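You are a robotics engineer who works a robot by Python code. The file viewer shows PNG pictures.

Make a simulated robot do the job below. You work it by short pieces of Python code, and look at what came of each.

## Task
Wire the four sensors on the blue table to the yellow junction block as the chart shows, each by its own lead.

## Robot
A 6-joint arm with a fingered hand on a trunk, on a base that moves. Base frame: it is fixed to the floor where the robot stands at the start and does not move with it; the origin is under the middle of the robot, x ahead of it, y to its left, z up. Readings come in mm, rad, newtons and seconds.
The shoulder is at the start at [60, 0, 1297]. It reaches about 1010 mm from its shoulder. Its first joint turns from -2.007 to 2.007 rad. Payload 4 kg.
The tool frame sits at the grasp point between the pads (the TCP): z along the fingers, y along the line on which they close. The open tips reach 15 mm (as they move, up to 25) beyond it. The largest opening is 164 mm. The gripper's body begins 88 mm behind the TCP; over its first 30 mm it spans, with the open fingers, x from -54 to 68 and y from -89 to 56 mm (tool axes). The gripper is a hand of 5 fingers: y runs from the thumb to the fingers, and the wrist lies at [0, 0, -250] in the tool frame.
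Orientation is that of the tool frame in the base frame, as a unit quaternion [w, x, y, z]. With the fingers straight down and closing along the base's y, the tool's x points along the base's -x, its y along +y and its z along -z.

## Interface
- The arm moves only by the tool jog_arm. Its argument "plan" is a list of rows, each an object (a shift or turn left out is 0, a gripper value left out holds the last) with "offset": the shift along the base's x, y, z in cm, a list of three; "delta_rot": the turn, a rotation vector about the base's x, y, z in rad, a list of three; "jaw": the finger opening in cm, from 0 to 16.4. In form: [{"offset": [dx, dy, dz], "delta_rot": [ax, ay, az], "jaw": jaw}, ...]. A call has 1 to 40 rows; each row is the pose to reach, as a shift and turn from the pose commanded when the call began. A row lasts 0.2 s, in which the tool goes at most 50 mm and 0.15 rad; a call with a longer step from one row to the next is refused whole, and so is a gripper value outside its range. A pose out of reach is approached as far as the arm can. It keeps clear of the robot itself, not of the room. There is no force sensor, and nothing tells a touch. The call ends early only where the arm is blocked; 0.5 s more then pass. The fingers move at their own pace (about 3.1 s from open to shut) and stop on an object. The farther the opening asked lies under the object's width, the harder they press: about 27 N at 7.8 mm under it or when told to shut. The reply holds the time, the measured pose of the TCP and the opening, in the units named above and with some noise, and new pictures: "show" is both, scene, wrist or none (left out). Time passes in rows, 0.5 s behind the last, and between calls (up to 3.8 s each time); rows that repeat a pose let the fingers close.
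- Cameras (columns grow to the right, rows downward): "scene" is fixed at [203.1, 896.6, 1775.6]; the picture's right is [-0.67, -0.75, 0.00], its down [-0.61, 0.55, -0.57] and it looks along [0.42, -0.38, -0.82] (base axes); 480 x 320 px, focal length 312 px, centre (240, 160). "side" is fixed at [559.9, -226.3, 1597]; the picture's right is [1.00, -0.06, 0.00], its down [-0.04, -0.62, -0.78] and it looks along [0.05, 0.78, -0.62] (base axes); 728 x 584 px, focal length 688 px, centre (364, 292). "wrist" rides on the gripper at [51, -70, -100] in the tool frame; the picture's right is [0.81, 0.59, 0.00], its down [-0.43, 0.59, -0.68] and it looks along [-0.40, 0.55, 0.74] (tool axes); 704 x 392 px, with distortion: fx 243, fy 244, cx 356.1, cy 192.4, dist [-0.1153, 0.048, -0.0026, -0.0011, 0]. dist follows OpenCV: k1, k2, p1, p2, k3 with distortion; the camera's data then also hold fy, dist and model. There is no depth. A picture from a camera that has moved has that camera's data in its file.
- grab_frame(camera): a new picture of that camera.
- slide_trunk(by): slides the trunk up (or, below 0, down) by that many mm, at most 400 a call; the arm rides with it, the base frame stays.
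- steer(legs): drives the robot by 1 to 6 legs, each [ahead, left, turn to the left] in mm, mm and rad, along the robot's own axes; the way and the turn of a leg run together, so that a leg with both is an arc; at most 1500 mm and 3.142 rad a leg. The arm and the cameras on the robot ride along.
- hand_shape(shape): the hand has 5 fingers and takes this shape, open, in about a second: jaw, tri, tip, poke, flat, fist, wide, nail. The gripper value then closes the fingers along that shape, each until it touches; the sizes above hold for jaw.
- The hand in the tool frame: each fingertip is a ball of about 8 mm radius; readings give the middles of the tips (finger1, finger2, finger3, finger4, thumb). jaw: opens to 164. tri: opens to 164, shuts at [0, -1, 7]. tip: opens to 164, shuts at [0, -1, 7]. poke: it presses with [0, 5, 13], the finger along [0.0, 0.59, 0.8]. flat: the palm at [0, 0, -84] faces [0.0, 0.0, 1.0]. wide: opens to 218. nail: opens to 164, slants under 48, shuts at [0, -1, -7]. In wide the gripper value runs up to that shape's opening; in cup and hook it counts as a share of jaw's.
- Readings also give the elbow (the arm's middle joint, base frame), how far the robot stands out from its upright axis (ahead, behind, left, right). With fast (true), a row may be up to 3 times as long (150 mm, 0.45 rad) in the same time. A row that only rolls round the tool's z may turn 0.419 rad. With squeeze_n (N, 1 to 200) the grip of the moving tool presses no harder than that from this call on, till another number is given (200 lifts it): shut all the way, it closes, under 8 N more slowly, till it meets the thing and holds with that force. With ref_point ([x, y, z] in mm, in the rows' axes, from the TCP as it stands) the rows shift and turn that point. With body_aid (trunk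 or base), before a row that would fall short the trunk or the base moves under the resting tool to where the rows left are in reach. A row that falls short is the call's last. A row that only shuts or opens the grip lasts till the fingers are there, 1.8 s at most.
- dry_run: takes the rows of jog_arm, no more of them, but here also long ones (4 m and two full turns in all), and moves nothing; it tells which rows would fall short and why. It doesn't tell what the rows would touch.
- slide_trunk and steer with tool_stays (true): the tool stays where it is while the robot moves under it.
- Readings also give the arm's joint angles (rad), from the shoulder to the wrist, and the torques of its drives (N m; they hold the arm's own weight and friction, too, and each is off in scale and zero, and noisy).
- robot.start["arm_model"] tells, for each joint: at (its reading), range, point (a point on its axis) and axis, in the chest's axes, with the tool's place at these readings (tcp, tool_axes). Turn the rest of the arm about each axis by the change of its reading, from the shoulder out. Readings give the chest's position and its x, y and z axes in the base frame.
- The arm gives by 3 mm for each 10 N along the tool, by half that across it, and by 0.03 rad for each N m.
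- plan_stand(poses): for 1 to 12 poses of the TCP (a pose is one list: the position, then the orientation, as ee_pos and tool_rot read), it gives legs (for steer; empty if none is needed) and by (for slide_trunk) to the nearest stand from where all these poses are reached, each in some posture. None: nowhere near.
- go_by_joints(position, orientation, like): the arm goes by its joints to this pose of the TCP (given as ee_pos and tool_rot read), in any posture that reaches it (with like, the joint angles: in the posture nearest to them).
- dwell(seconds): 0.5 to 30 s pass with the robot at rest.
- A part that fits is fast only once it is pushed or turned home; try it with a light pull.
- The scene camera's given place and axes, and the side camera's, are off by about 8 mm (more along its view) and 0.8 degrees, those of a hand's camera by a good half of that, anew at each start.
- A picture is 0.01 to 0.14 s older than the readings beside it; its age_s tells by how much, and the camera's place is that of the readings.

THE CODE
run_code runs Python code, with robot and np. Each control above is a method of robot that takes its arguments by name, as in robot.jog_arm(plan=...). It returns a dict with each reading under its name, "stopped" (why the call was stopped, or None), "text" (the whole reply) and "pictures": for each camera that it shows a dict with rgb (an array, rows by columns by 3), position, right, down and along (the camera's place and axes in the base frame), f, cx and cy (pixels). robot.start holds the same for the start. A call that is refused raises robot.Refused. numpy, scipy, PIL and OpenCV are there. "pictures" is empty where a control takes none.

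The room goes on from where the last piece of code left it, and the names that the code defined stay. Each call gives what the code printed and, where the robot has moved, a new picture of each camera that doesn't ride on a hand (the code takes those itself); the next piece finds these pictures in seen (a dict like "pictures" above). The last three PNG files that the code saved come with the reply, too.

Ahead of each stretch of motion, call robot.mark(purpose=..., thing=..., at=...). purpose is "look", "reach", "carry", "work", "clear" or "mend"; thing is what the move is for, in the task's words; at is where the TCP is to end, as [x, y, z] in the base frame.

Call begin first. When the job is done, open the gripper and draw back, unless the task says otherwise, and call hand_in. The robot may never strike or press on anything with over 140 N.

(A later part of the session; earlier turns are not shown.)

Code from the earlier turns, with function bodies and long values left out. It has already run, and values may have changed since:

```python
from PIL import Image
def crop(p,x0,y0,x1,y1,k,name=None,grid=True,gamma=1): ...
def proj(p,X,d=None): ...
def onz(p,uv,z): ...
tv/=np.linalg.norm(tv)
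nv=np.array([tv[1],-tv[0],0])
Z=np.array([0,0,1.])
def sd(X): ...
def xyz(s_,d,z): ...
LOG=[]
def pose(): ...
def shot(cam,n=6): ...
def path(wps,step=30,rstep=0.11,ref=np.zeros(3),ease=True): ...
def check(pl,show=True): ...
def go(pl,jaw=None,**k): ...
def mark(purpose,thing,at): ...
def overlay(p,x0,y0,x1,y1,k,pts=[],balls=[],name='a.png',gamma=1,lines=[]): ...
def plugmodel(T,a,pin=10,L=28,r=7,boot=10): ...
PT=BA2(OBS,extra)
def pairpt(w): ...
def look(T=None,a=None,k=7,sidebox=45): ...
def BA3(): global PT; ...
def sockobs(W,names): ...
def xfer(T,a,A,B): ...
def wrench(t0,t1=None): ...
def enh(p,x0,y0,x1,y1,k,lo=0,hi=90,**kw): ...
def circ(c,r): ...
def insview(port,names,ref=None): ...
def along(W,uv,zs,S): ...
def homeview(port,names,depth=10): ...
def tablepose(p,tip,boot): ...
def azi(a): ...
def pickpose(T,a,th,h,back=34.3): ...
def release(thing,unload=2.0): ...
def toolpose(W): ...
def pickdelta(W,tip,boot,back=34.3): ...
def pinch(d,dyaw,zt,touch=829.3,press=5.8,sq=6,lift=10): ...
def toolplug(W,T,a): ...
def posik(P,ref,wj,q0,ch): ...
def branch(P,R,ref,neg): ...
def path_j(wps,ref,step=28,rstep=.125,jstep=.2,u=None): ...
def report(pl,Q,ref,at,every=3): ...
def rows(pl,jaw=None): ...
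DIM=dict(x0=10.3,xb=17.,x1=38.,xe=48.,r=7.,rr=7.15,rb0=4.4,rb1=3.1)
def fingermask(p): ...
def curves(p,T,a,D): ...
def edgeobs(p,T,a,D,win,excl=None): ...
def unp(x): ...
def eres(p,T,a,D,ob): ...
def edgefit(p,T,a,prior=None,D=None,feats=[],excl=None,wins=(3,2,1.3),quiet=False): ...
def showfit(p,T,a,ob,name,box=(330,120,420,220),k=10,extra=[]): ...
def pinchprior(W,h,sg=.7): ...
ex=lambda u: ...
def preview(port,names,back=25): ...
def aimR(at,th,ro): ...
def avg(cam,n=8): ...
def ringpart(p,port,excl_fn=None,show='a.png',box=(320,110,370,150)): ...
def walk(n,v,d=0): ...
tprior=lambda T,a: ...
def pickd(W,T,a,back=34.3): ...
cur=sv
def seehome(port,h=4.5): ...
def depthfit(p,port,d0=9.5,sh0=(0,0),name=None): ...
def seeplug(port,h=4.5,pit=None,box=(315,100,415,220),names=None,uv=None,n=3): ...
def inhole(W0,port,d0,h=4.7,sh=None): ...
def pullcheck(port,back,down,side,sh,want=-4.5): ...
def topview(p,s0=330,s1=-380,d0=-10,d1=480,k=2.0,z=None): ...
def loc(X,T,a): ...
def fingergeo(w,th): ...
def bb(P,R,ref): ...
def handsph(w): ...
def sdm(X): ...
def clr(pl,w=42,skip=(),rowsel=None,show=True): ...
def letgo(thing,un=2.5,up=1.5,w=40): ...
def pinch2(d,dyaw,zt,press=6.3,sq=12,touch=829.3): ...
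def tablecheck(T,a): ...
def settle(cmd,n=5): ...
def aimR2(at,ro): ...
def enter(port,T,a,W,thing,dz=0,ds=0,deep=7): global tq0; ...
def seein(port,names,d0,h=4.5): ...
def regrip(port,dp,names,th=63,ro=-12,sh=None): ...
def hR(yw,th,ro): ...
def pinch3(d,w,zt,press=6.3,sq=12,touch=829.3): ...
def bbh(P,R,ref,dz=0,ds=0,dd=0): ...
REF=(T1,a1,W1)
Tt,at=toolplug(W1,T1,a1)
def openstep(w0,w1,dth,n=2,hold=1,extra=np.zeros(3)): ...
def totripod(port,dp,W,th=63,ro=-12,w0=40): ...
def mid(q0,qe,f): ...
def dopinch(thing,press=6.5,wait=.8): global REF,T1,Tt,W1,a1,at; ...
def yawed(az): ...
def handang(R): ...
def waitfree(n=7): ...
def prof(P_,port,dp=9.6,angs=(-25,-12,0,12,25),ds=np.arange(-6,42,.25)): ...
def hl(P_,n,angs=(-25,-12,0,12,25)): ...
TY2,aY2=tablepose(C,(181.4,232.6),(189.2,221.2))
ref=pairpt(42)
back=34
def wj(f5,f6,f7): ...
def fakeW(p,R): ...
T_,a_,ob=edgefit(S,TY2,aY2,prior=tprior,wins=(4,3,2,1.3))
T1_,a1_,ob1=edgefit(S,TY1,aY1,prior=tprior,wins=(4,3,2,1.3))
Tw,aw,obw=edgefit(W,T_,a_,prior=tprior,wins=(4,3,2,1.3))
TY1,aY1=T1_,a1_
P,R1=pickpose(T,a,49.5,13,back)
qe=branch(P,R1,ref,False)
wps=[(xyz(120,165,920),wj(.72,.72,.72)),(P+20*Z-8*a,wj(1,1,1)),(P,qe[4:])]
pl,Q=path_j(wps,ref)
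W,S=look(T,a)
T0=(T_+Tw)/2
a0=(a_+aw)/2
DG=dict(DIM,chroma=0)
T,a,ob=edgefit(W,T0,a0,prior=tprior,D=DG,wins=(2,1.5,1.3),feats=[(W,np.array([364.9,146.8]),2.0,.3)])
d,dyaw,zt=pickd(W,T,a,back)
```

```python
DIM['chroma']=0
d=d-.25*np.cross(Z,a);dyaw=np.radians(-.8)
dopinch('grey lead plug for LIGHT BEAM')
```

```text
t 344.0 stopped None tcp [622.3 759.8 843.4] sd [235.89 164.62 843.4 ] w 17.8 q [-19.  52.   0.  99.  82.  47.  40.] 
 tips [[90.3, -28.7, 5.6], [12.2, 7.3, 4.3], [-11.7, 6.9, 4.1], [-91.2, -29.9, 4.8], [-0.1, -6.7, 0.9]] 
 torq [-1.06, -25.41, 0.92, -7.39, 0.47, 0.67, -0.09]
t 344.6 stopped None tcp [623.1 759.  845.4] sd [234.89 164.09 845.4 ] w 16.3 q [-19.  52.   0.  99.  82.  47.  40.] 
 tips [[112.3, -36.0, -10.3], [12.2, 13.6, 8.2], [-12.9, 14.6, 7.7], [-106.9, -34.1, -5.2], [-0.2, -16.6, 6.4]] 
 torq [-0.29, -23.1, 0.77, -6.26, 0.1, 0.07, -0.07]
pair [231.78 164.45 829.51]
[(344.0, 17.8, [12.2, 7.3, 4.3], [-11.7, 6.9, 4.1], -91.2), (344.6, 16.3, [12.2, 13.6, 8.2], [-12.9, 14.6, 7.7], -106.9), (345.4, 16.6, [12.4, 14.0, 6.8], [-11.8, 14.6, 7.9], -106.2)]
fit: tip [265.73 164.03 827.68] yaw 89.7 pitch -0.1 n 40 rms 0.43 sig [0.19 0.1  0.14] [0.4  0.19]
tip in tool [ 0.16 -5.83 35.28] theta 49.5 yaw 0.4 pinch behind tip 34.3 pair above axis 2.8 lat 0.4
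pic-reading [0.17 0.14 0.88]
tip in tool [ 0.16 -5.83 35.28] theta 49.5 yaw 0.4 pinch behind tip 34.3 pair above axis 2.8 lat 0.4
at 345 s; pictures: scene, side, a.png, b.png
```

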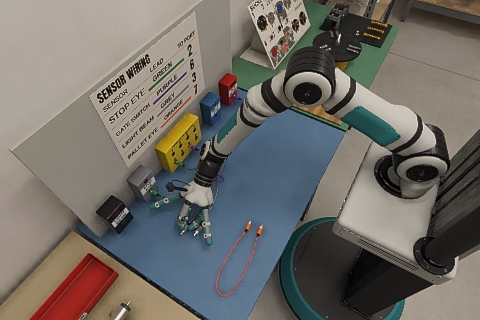

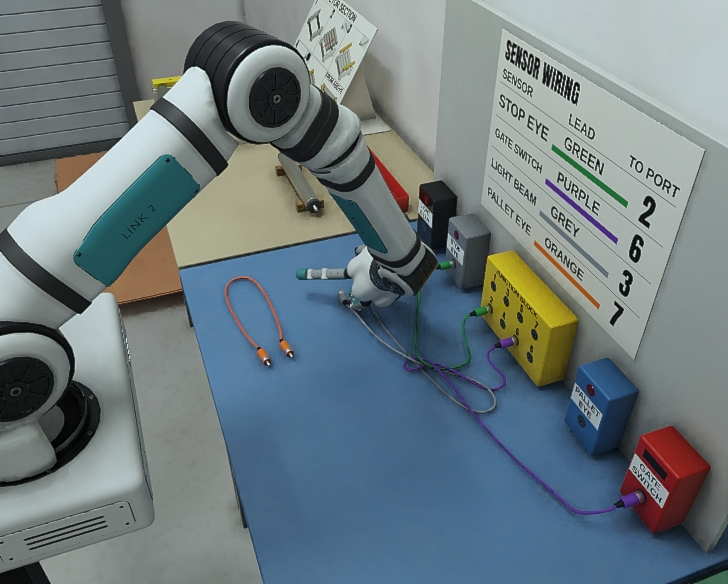

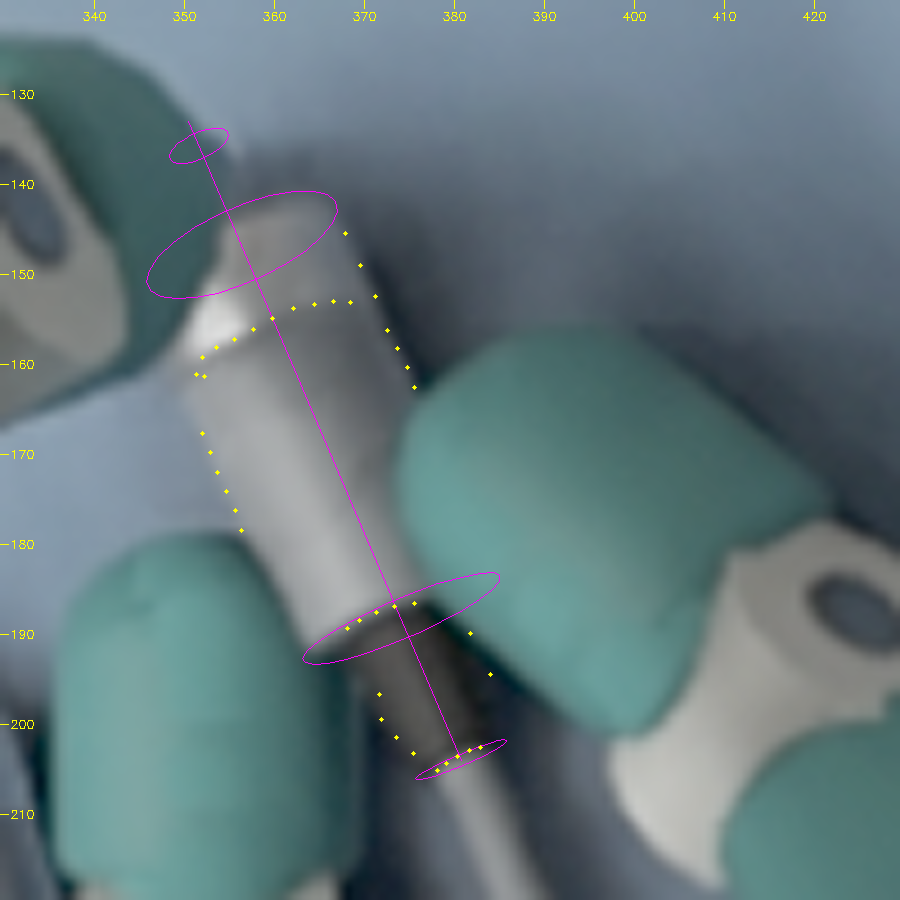

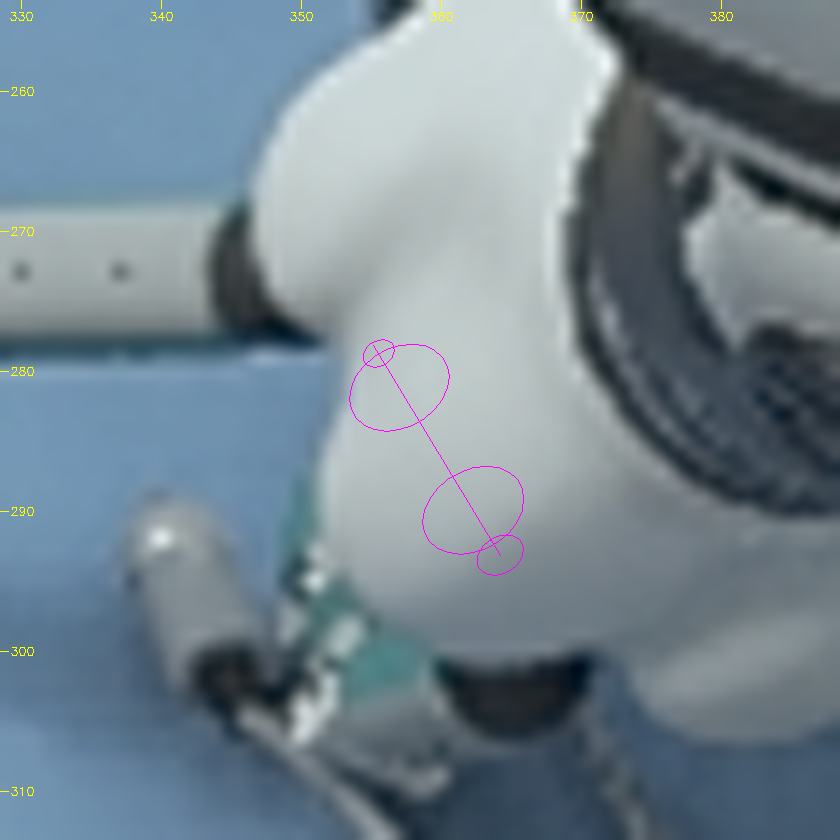

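```python
ref16=pairpt(16)
for f in np.linspace(0,1,7):
    az=90*(1-f);Pp=xyz(388-58*f,162-105*f**2,850+15*f)
    print(round(az),[bbh(Pp,hR(az,49.5,0),ref16,dz) for dz in(0,)],bbh(Pp,hR(az,49.5,-10),ref16,0),bbh(Pp,hR(az,49.5,10),ref16,0))
```

```text
90 [[[-33, 58, 83, 81, 40, 56], [-33, 58, 83, -99, -40, -124]]] [[-35, 55, 89, 95, 34, 37], [-35, 55, 89, -85, -34, -143]] [[-32, 61, 76, 73, 48, 71], [-32, 61, 76, -107, -48, -109]]
75 [[[-35, 53, 92, 103, 30, 47], [-35, 53, 92, -77, -30, -133]]] [[-38, 51, 96, 122, 26, 23], [-38, 51, 96, -58, -26, -157]] [[-33, 55, 87, 90, 36, 65], [-33, 55, 87, -90, -36, -115]]
60 [[[-38, 50, 98, 132, 22, 31], [-38, 50, 98, -48, -22, -149]]] [[-41, 49, 100, 157, 20, 2], [-41, 49, 100, -23, -20, -178]] [[-35, 52, 95, 114, 27, 54], [-35, 52, 95, -66, -27, -126]]
45 [[[-42, 49, 99, 172, 18, 6], [-42, 49, 99, -8, -18, -174]]] [[-45, 49, 99, -160, 19, -26], [-45, 49, 99, 20, -19, 154]] [[-38, 50, 98, 146, 21, 36], [-38, 50, 98, -34, -21, -144]]
30 [[[-44, 50, 96, -143, 19, -26], [-44, 50, 96, 37, -19, 154]]] [[-47, 51, 94, -122, 23, -52], [-47, 51, 94, 58, -23, 128]] [[-41, 50, 98, -172, 18, 8], [-41, 50, 98, 8, -18, -172]]
15 [[[-46, 53, 89, -107, 25, -50], [-46, 53, 89, 73, -25, 130]]] [[-49, 55, 85, -94, 31, -69], [-49, 55, 85, 86, -31, 111]] [[-44, 52, 93, -129, 20, -23], [-44, 52, 93, 51, -20, 157]]
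0 [[[-47, 58, 78, -82, 34, -64], [-47, 58, 78, 98, -34, 116]]] [[-49, 62, 71, -74, 42, -79], [-49, 62, 71, 106, -42, 101]] [[-45, 56, 84, -96, 28, -44], [-45, 56, 84, 84, -28, 136]]
at 345 s; pictures: none, as the robot has not moved
```

```python
e,R0=pose();C0=e+R0@ref16
pl=path([(C0+9*Z+3*tv,R0),(C0+20*Z+45*tv,R0),(xyz(385,160,853),R0)],step=22,ref=ref16)
check(pl);clr(pl,16)
mark('carry','grey lead plug to LIGHT BEAM',PT['black']-48*nv+16*Z)
go(pl)
W=shot('wrist',4);S=shot('side',4)
T0,a0=xfer(*REF,W)
Image.fromarray(np.hstack([crop(P_,335,125,400,215,9,gamma=.6) for P_ in (REF[2],W)])).save('a.png')
crop(S,340,250,540,440,6,'b.png',gamma=.8)
Image.fromarray(W['rgb']).save('c.png')
```

```text
rows 10 margin deg 34.3 err 0.0 max dq 0.05 min|j6| 41.0 end q [-33.  57.   0.  82.  81.  41.  57.] wrist min d,z 159.0 1013.0
clear: {'table': (6.9, 0, 'f2')}
t 347.9 stopped None tcp [582.7 907.3 864.5] sd [388.53 159.5  864.5 ] w 16.6 q [-32.  57.   0.  83.  81.  41.  56.] 
 tips [[113.2, -35.9, -11.5], [10.9, 12.5, 6.6], [-10.7, 13.7, 7.0], [-106.2, -34.0, -4.8], [-0.2, -16.6, 6.4]] 
 torq [-0.77, -28.51, 0.83, -8.81, 0.69, 0.45, -0.13]
 miss [ 0.43  0.2  -2.57] [-0.12 -0.23 -0.1 ]
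at 348 s; pictures: scene, side, a.png, b.png, c.png
```

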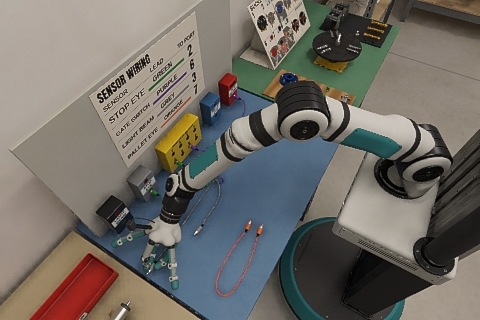

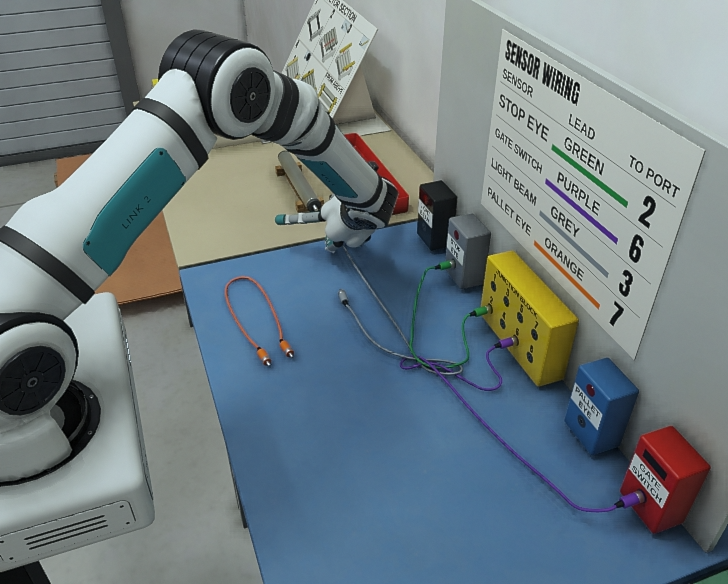

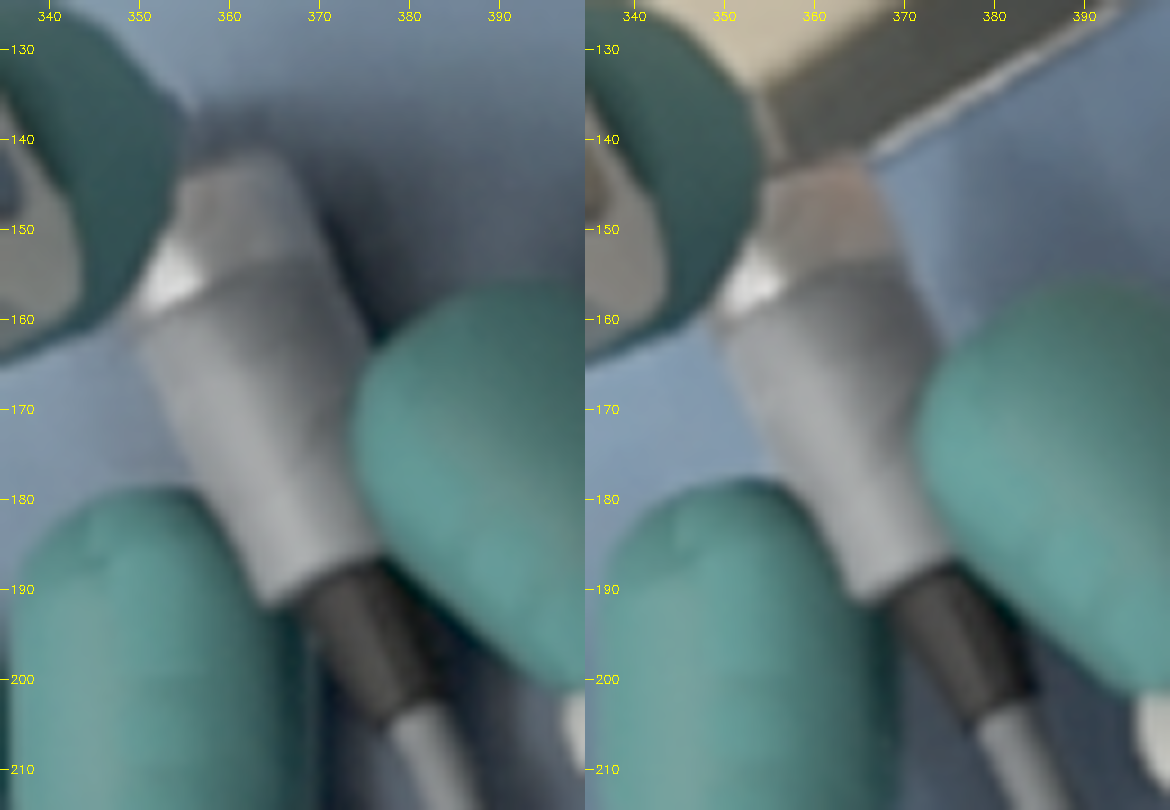

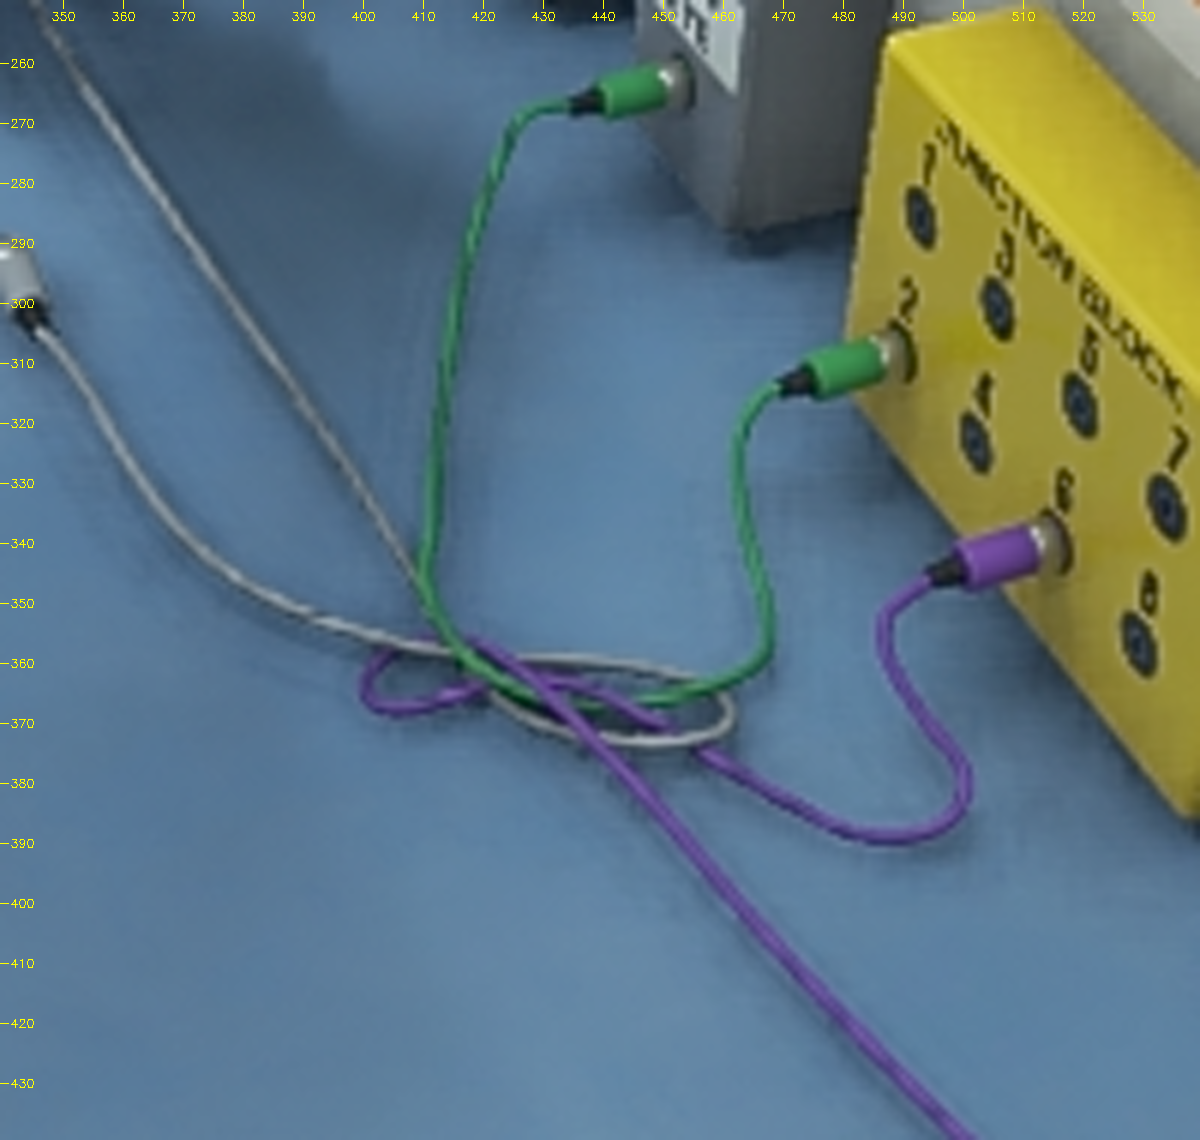

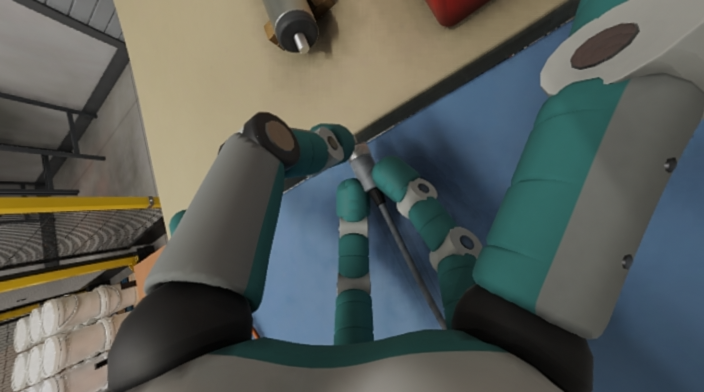

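```python
for r in LOG:
    t=np.array(r['fingertips'])
    if 13<r['width']<19.5 and t[4,1]<-13.5: print(r['time_s'],sd(np.array(r['ee_pos'])).round(),r['width'],'hg',round((t[1,0]-t[2,0])/2,1),'y',round((t[1,1]+t[2,1])/2,1),'z',round((t[1,2]+t[2,2])/2,1),t[3,0])
T0,a0=xfer(*REF,W)
T2,a2,ob=edgefit(W,T0,a0,prior=lambda T,a:np.r_[(np.degrees(np.arcsin(a[2]))-np.degrees(np.arcsin(a0[2])))/3,(T-T0)/3],wins=(2,1.5,1.3));toolplug(W,T2,a2)
T3,a3,ob=edgefit(REF[2],REF[0],REF[1],prior=lambda T,a:np.r_[(np.degrees(np.arcsin(a[2])))/3,(T-REF[0])/3],wins=(2,1.5,1.3));toolplug(REF[2],T3,a3)
```

```text
26.3 [-115.  411.  856.] 17.0 hg 12.2 y 15.8 z 7.8 -111.9
33.7 [ 62.  54. 884.] 16.9 hg 11.0 y 14.0 z 6.9 -112.4
35.0 [ 63.  30. 883.] 17.0 hg 11.0 y 14.0 z 6.9 -112.4
36.0 [ 63.  25. 882.] 16.9 hg 11.2 y 13.6 z 6.6 -112.4
36.7 [ 64.  25. 881.] 16.9 hg 11.2 y 13.6 z 6.6 -112.4
37.8 [ 63.  26. 886.] 16.9 hg 11.2 y 14.0 z 6.8 -112.4
38.7 [ 60.  22. 886.] 17.0 hg 4.1 y 10.4 z 3.2 -112.9
130.2 [208.  42. 847.] 16.3 hg 11.8 y 14.2 z 8.1 -112.4
132.3 [199.  43. 883.] 16.3 hg 10.9 y 13.4 z 6.7 -112.4
133.8 [201.  27. 881.] 16.3 hg 11.0 y 14.0 z 6.6 -112.4
135.5 [200.  25. 882.] 16.3 hg 11.0 y 14.0 z 6.6 -112.4
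136.7 [201.  24. 881.] 16.6 hg 11.2 y 14.0 z 7.5 -112.4
138.1 [200.  21. 883.] 16.4 hg 11.2 y 14.0 z 7.5 -112.7
139.2 [201.  21. 884.] 16.0 hg 11.2 y 14.0 z 7.5 -114.0
140.3 [201.  21. 884.] 15.8 hg 11.2 y 14.0 z 7.5 -113.7
141.6 [201.  21. 883.] 16.9 hg 10.8 y 12.5 z 7.0 -110.0
143.7 [201.  21. 882.] 16.9 hg 10.8 y 12.2 z 6.9 -113.3
195.6 [-177.  190.  845.] 15.2 hg 13.0 y 10.8 z 7.4 -106.7
196.2 [-178.  191.  846.] 16.3 hg 12.3 y 14.1 z 8.2 -113.1
201.5 [-17.  46. 879.] 16.5 hg 10.6 y 14.2 z 6.9 -113.1
203.3 [-17.  29. 882.] 16.1 hg 10.6 y 14.2 z 6.9 -113.1
204.6 [-17.  25. 884.] 17.2 hg 11.2 y 14.7 z 7.1 -113.1
206.1 [-17.  23. 884.] 15.4 hg 10.6 y 13.2 z 6.7 -113.1
228.3 [-43.  94. 848.] 15.6 hg 12.0 y 11.2 z 7.0 -110.6
229.0 [-42.  91. 846.] 16.9 hg 12.0 y 14.5 z 7.8 -110.6
230.2 [-43.  91. 858.] 16.4 hg 5.4 y 15.7 z 6.8 -110.6
240.3 [-35.  89. 845.] 15.8 hg 13.2 y 14.1 z 8.0 -111.4
240.9 [-35.  89. 845.] 15.4 hg 12.6 y 13.4 z 8.5 -112.8
242.8 [-18.  48. 882.] 16.0 hg 12.0 y 14.0 z 7.0 -112.8
244.7 [-18.  27. 882.] 15.9 hg 10.9 y 13.0 z 6.8 -112.8
246.0 [-17.  20. 883.] 16.5 hg 10.4 y 13.8 z 7.8 -112.8
246.9 [-17.  19. 882.] 16.9 hg 10.4 y 13.8 z 7.8 -112.8
248.0 [-18.  22. 882.] 15.2 hg 10.8 y 11.2 z 7.2 -112.8
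249.1 [-18.  22. 882.] 15.1 hg 10.6 y 11.9 z 6.8 -112.8
249.7 [-18.  22. 882.] 15.5 hg 10.6 y 11.9 z 6.8 -112.8
250.3 [-18.  22. 882.] 17.2 hg 10.9 y 12.2 z 6.4 -112.8
250.9 [-18.  22. 882.] 16.7 hg 10.9 y 12.2 z 6.4 -112.8
262.5 [-20.  26. 866.] 17.5 hg 8.0 y 11.4 z 4.8 -104.5
279.7 [-184.  224.  846.] 15.8 hg 13.0 y 14.4 z 8.2 -108.4
284.9 [-323.   47.  878.] 16.7 hg 9.5 y 13.0 z 7.0 -112.2
292.4 [-249.  232.  846.] 14.8 hg 13.2 y 13.6 z 7.8 -109.9
293.2 [-248.  232.  846.] 16.9 hg 12.3 y 14.1 z 6.6 -113.1
296.8 [-382.  177.  863.] 16.5 hg 11.2 y 13.0 z 7.0 -113.1
301.8 [-322.   43.  882.] 16.5 hg 11.2 y 13.0 z 7.0 -113.1
303.6 [-325.   23.  881.] 16.6 hg 10.6 y 13.8 z 7.0 -113.1
304.9 [-324.   22.  880.] 16.6 hg 10.7 y 14.2 z 7.8 -113.1
306.4 [-324.   22.  881.] 16.6 hg 10.6 y 14.2 z 7.5 -112.9
307.7 [-325.   21.  881.] 16.1 hg 11.1 y 14.1 z 7.6 -113.6
311.0 [-324.   26.  882.] 16.5 hg 11.2 y 13.8 z 6.9 -113.6
316.6 [-329.   34.  865.] 16.6 hg 10.4 y 13.9 z 7.4 -108.2
344.6 [235. 164. 845.] 16.3 hg 12.6 y 14.1 z 8.0 -106.9
345.4 [235. 164. 845.] 16.6 hg 12.1 y 14.3 z 7.4 -106.2
347.9 [389. 159. 864.] 16.6 hg 10.8 y 13.1 z 6.8 -106.2
fit: tip [417.88 161.63 851.12] yaw 91.9 pitch 2.2 n 42 rms 0.34 sig [0.4  0.33 1.08] [1.05 2.6 ]
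tip in tool [-0.77 -7.75 33.23] theta 47.2 yaw -1.8 pinch behind tip 33.6 pair above axis 2.7 lat -0.2
fit: tip [264.97 163.66 829.48] yaw 90.6 pitch -1.6 n 43 rms 0.38 sig [0.3  0.42 0.8 ] [0.92 2.33]
tip in tool [ 0.52 -6.71 33.53] theta 51.1 yaw -0.4 pinch behind tip 33.6 pair above axis 0.1 lat -0.5
at 348 s; pictures: none, as the robot has not moved
```

```python
C=shot('scene',6)
for uv in((88,254),(117,272),(60,283)):
    print([sd(onz(C,uv,z)).round() for z in(825,850,865)])
for uv in((409,196),(392,214),(357,134)):
    print('side',[sd(onz(S,uv,z)).round() for z in(825,850,865)])
Tt=(np.array([0.16,-5.83,35.28])+np.array([-.3,-6.5,34.6]))/2
for ro in(0,-10,-15,-20,-25):
    Rg=aimR2(at,ro);p=PT['black']+9.8*nv-Rg@Tt
    print(ro,bb(p,Rg,np.zeros(3))[1],[ (sd(p+Rg@t)).round().tolist() for t in np.array(cur['fingertips'])[[0,3]]],[ (sd(p+Rg@np.array(t))).round().tolist() for t in([89,-29,5],[-89,-29,5])]);clr([(p,Rg)],16)
crop(C,40,190,200,320,7,'a.png')
```

```text
[array([461., -42., 825.]), array([462., -27., 850.]), array([462., -18., 865.])]
[array([455.,  73., 825.]), array([456.,  85., 850.]), array([457.,  92., 865.])]
[array([564., -49., 825.]), array([562., -34., 850.]), array([561., -25., 865.])]
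side [array([508., -52., 825.]), array([470., -34., 850.]), array([446., -23., 865.])]
side [array([453.,  12., 825.]), array([416.,  28., 850.]), array([393.,  38., 865.])]
side [array([841., -52., 825.]), array([791., -34., 850.]), array([762., -23., 865.])]
0 [-45, 61, 72, 101, -33, 109] [[217.0, 2.0, 916.0], [436.0, 0.0, 910.0]] [[241.0, -6.0, 900.0], [419.0, -4.0, 900.0]]
clear: {'grey': (-5.7, 0, 'f1'), 'black': (-4.3, 0, 'th')}
-10 [-47, 65, 65, 109, -41, 95] [[228.0, 2.0, 934.0], [443.0, 0.0, 891.0]] [[249.0, -6.0, 915.0], [424.0, -4.0, 884.0]]
clear: {'grey': (-5.7, 0, 'f1'), 'black': (-4.3, 0, 'th')}
-15 [-47, 67, 61, 111, -46, 89] [[234.0, 2.0, 943.0], [445.0, 0.0, 881.0]] [[254.0, -6.0, 921.0], [425.0, -4.0, 875.0]]
clear: {'grey': (-4.8, 0, 'f1'), 'black': (-4.3, 0, 'th')}
-20 [-48, 70, 56, 112, -51, 83] [[242.0, 2.0, 951.0], [446.0, 0.0, 871.0]] [[259.0, -6.0, 928.0], [426.0, -4.0, 867.0]]
clear: {'grey': (4.6, 0, 'f1'), 'black': (-4.3, 0, 'th')}
-25 [-49, 73, 51, 113, -55, 78] [[250.0, 2.0, 959.0], [446.0, 0.0, 861.0]] [[265.0, -6.0, 934.0], [426.0, -4.0, 859.0]]
clear: {'grey': (15.2, 0, 'f1'), 'black': (-4.3, 0, 'th')}
at 348 s; pictures: a.png
```

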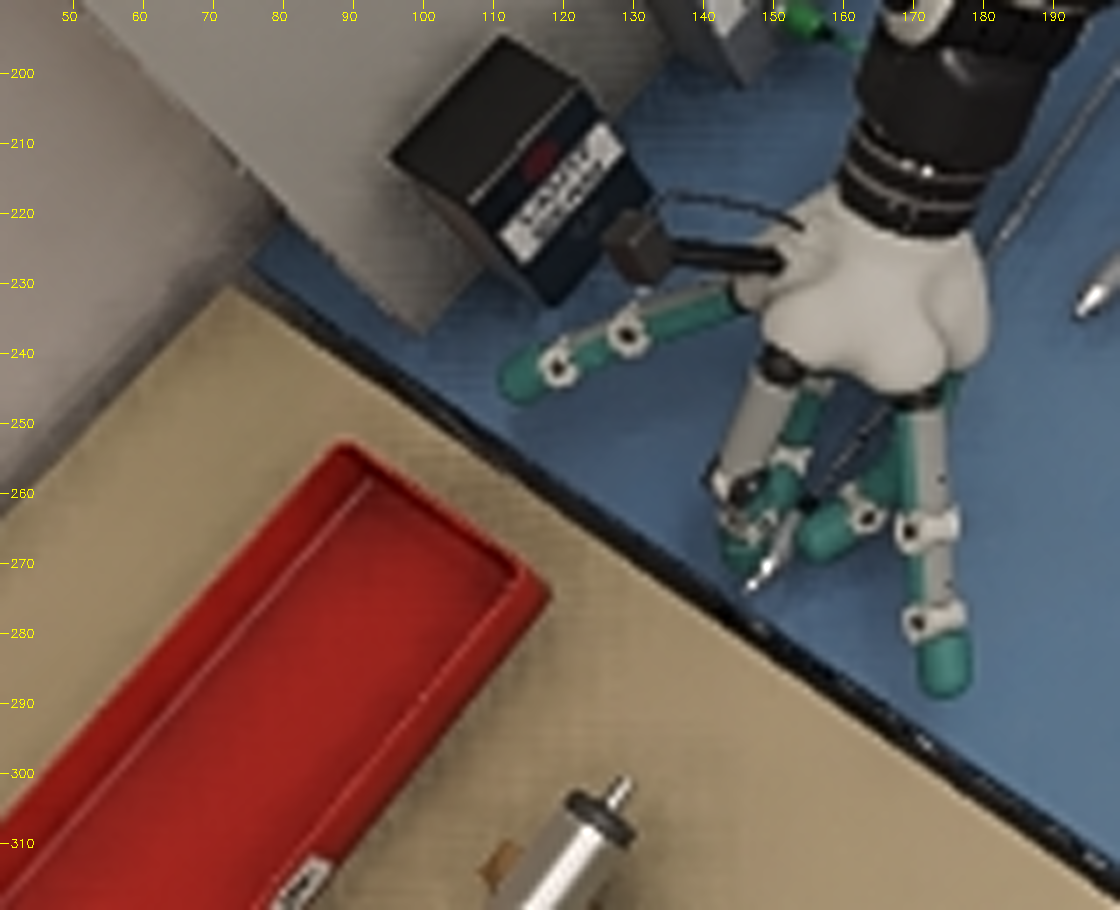

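```python
ro=-20;Rg=aimR2(at,ro);pg=PT['black']-16.5*nv+.8*Z-Rg@Tt;Pg=pg+Rg@ref16
qe=branch(Pg,Rg,ref16,True);q0=np.array(cur['joint angles']);print(np.degrees(qe).round(),sd(Pg))
wps=[(xyz(366,143,868),wj(.25,.27,.25)),(xyz(347,115,878),wj(.6,.6,.6)),(xyz(334,82,872),wj(.93,.93,.93)),(Pg-14*nv+1*Z,qe[4:]),(Pg,qe[4:])]
pl,Q=path_j(wps,ref16,step=20,rstep=.11)
report(pl,Q,ref16,at,2);clr(pl,16)
K=xyz(25,140,828)
print([round(np.linalg.norm(p+R@(Tt-60*at)-K)+12) for p,R in [pose()]+pl])
print([round(sd(p+R@Tt)[2]) for p,R in pl]);print([round(np.degrees(np.arcsin(R[2,0]))) for p,R in pl])
```

```text
[-50.  67.   0.  62. 111. -51.  88.] [331.13  47.46 867.44]
0 [384. 159. 852.] az 88.0 pitch -1.0 wrist [ 200.  164. 1031.] q [-33.  56.  84.  81.  39.  57.]
2 [374. 151. 861.] az 78.0 pitch -5.0 wrist [ 210.  192. 1054.] q [-35.  51.  89.  85.  27.  61.]
4 [365. 142. 869.] az 67.0 pitch -9.0 wrist [ 227.  219. 1071.] q [-38.  48.  93.  89.  15.  65.]
6 [357. 131. 874.] az 55.0 pitch -11.0 wrist [ 249.  241. 1080.] q [-41.  47.  94.  93.   3.  69.]
8 [349. 120. 878.] az 43.0 pitch -11.0 wrist [ 275.  257. 1082.] q [-44.  47.  92.  97.  -9.  74.]
10 [344. 108. 878.] az 31.0 pitch -10.0 wrist [ 307.  267. 1076.] q [-47.  50.  88. 101. -22.  78.]
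12 [339.  97. 875.] az 19.0 pitch -7.0 wrist [ 341.  272. 1063.] q [-50.  54.  82. 105. -34.  82.]
14 [334.  81. 872.] az 8.0 pitch -4.0 wrist [ 373.  264. 1048.] q [-51.  60.  73. 109. -45.  86.]
16 [331.  53. 868.] az 0.0 pitch -0.0 wrist [ 390.  239. 1035.] q [-50.  66.  64. 111. -51.  88.]
17 [331.  47. 867.] az -0.0 pitch -0.0 wrist [ 390.  234. 1034.] q [-50.  67.  62. 111. -51.  88.]
rows 18 margin 30.4
tips min d [29. 47. 48. 26. 28.] min z [901. 852. 851. 870. 874.]
clear: {'table': (22.1, 0, 'f3'), 'grey': (23.8, 17, 'f1'), 'black': (21.6, 7, 'f1')}
[347, 346, 342, 338, 334, 331, 328, 326, 324, 322, 321, 321, 321, 321, 321, 321, 322, 325, 326]
[847, 851, 854, 857, 859, 862, 864, 866, 867, 868, 868, 868, 867, 866, 866, 865, 864, 864]
[0, 1, 2, 4, 6, 8, 9, 11, 13, 15, 17, 19, 20, 21, 22, 21, 20, 20]
at 348 s; pictures: none, as the robot has not moved
```

```python
go(pl)
W,S,T,a,T0,a0=seeplug('black',h=3.,names=['black','grey'])
Image.fromarray(np.vstack([crop(W,250,40,470,200,5,gamma=.45)])).save('b.png')
```

```text
t 352.7 stopped None tcp [707.4 889.4 880.8] sd [335.05  45.43 880.8 ] w 16.5 q [-50.  66.   0.  64. 110. -50.  89.] 
 tips [[113.2, -35.9, -11.5], [10.9, 12.5, 6.6], [-10.7, 13.7, 7.0], [-106.2, -34.0, -4.8], [-0.2, -16.6, 6.4]] 
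 torq [-0.97, -30.47, 0.72, -10.08, -0.83, -0.51, -0.08]
 miss [-1.11 -1.29  0.15] [ 0.05 -0.28  0.16]
black [338.9  111.98] 8.89 0.2 | grey [527.83  31.76] 9.22 0.19 | 
pred [-1.68 16.6   1.44] yaw 0.2 pitch 0.2
fit: tip [329.9   13.97 865.6 ] yaw 2.6 pitch 0.3 n 43 rms 0.44 sig [0.17 0.29 0.57] [0.43 0.2 ]
[-0.19 17.05  2.77]
tip in tool [-0.78 -6.89 33.81] theta 48.6 yaw -1.9 pinch behind tip 33.5 pair above axis 2.8 lat -0.2
at 353 s; pictures: scene, side, a.png, c.png, b.png
```

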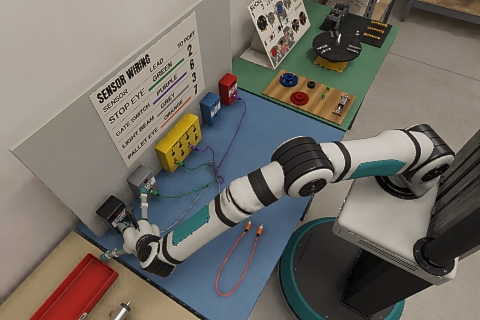

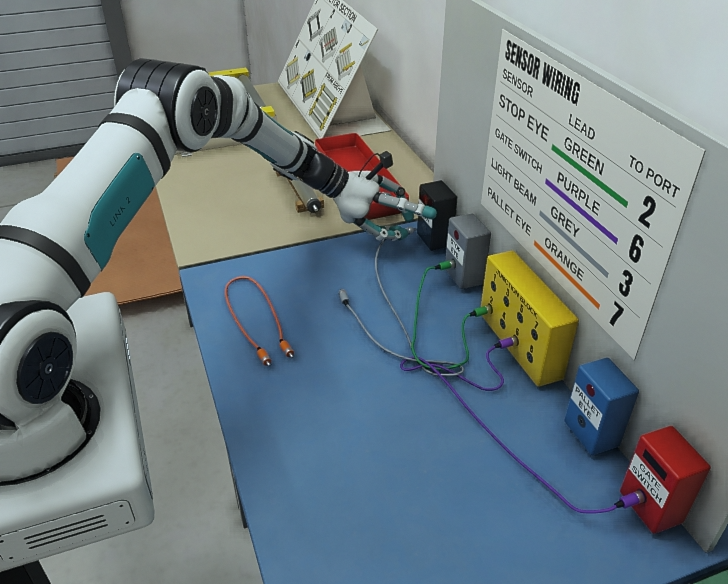

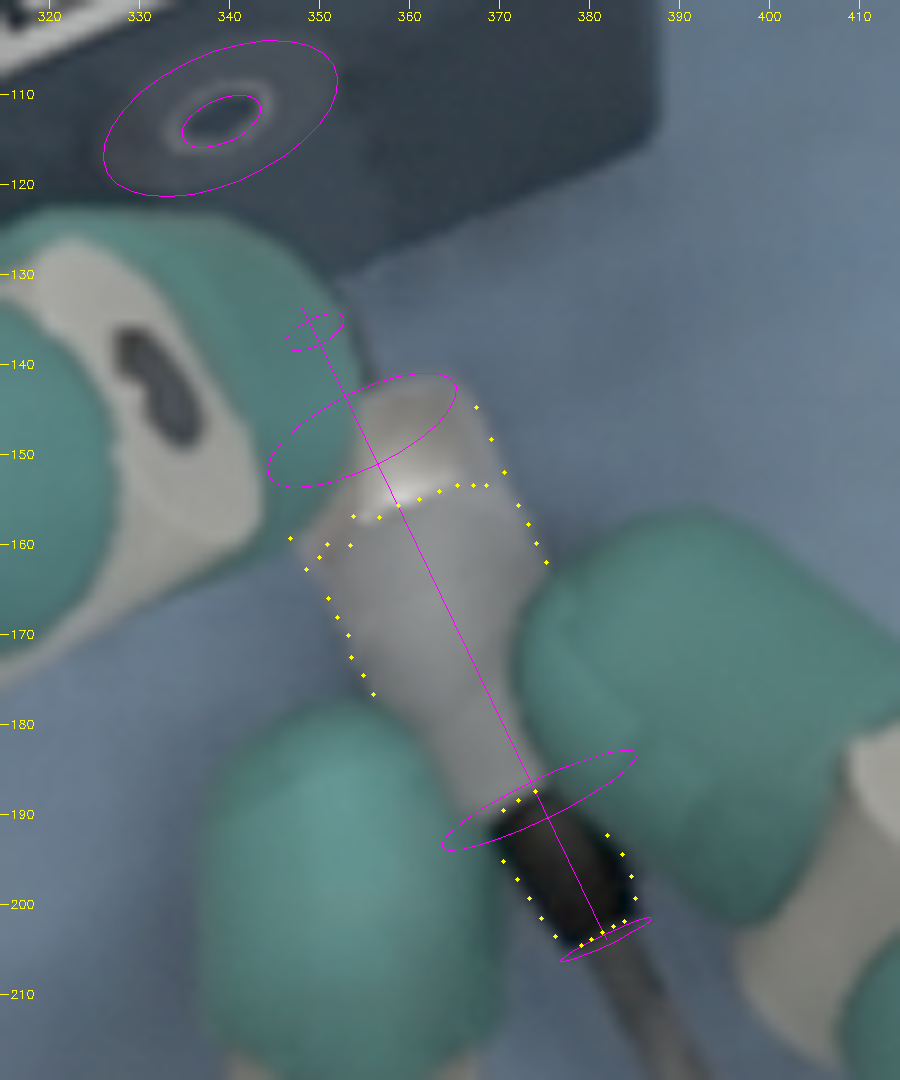

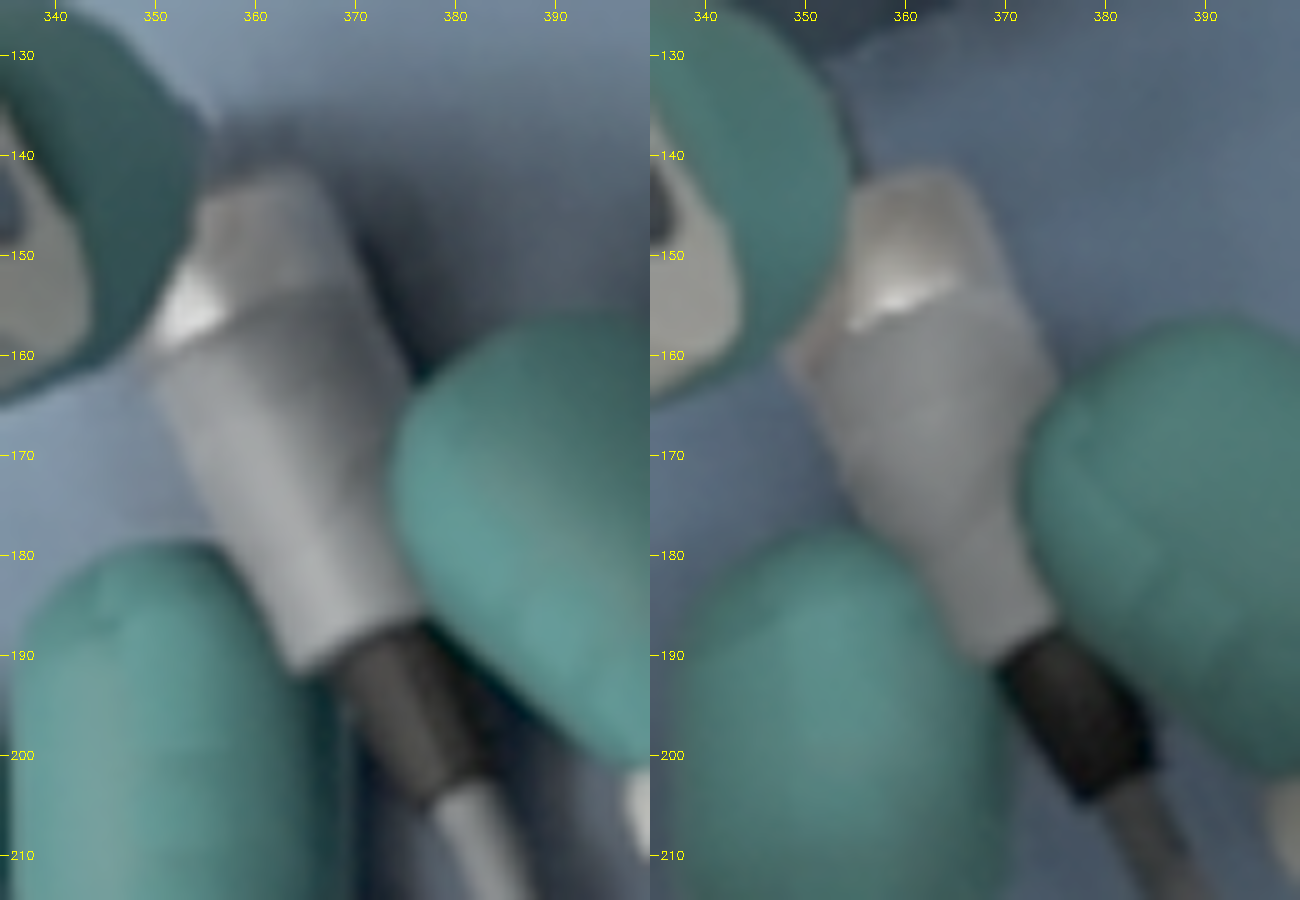

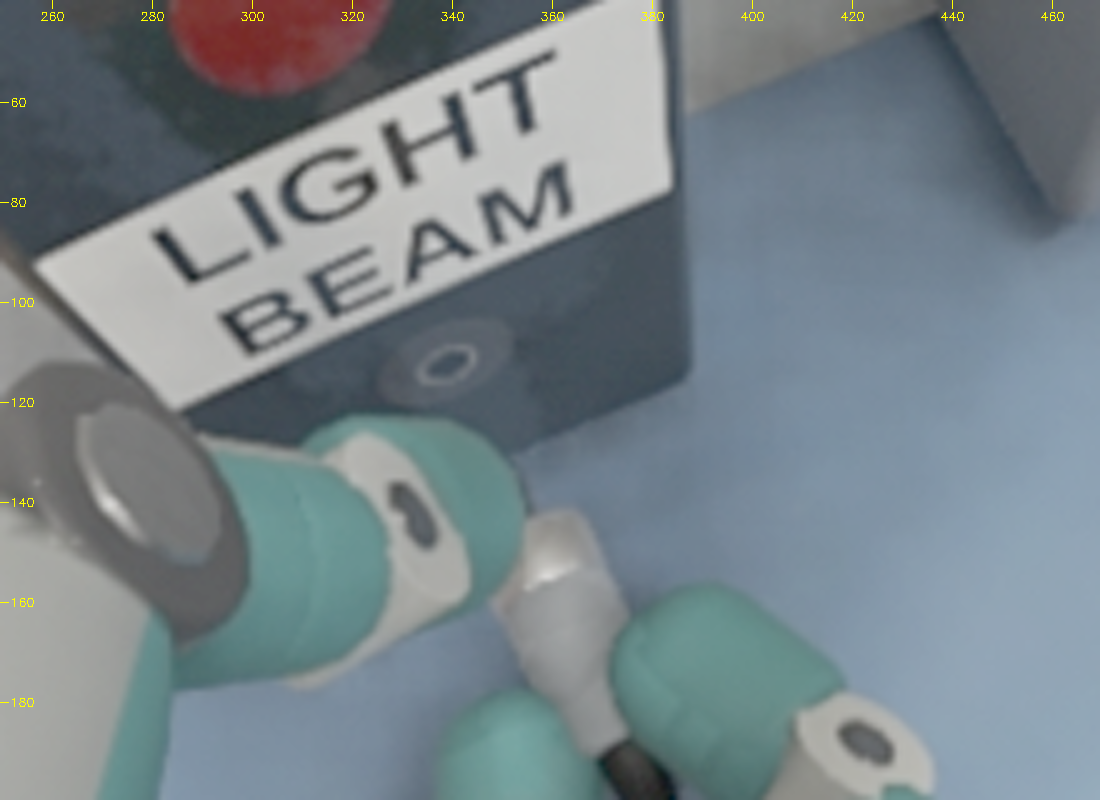

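```python
W,S,T,a,T0,a0=seeplug('black',h=3.5,names=['black'],uv=(338.85,112.4),n=6)
S=shot('side',14)
u,v=proj(S,T-10*a).astype(int)
A_=overlay(S,u-20,v-12,u+20,v+12,30,lines=plugmodel(T,a)+[circ(PT['black'],9),circ(PT['black'],3.6),circ(T-18.2*a,6.8)],name=None,gamma=.55)
B_=crop(S,u-20,v-12,u+20,v+12,30,gamma=.55)
Image.fromarray(np.vstack([A_,B_])).save('b.png')
for n,v in (('Z',Z),('tv',tv),('nv',nv)):
    print(n,proj(S,T+v)-proj(S,T),proj(W,T+v)-proj(W,T))
```

```text
black [338.84 111.99] 8.93 0.18 | 
relock [-0.29 -0.06 -0.17 -0.05  0.22  0.01] 0.0011300755432301912
pred [-1.65 16.93  1.25] yaw 0.2 pitch 0.2
fit: tip [329.76  14.27 865.22] yaw 2.4 pitch 0.2 n 40 rms 0.47 sig [0.19 0.34 0.58] [0.49 0.2 ]
[-0.33 17.34  2.38]
tip in tool [-0.7  -6.72 33.99] theta 48.7 yaw -1.7 pinch behind tip 33.5 pair above axis 3.1 lat -0.2
Z [ 0.02 -0.43] [-0.28 -0.63]
tv [-0.21 -0.26] [-1.48  0.66]
nv [ 0.47 -0.1 ] [-0.58 -1.38]
at 353 s; pictures: a.png, c.png, b.png
```

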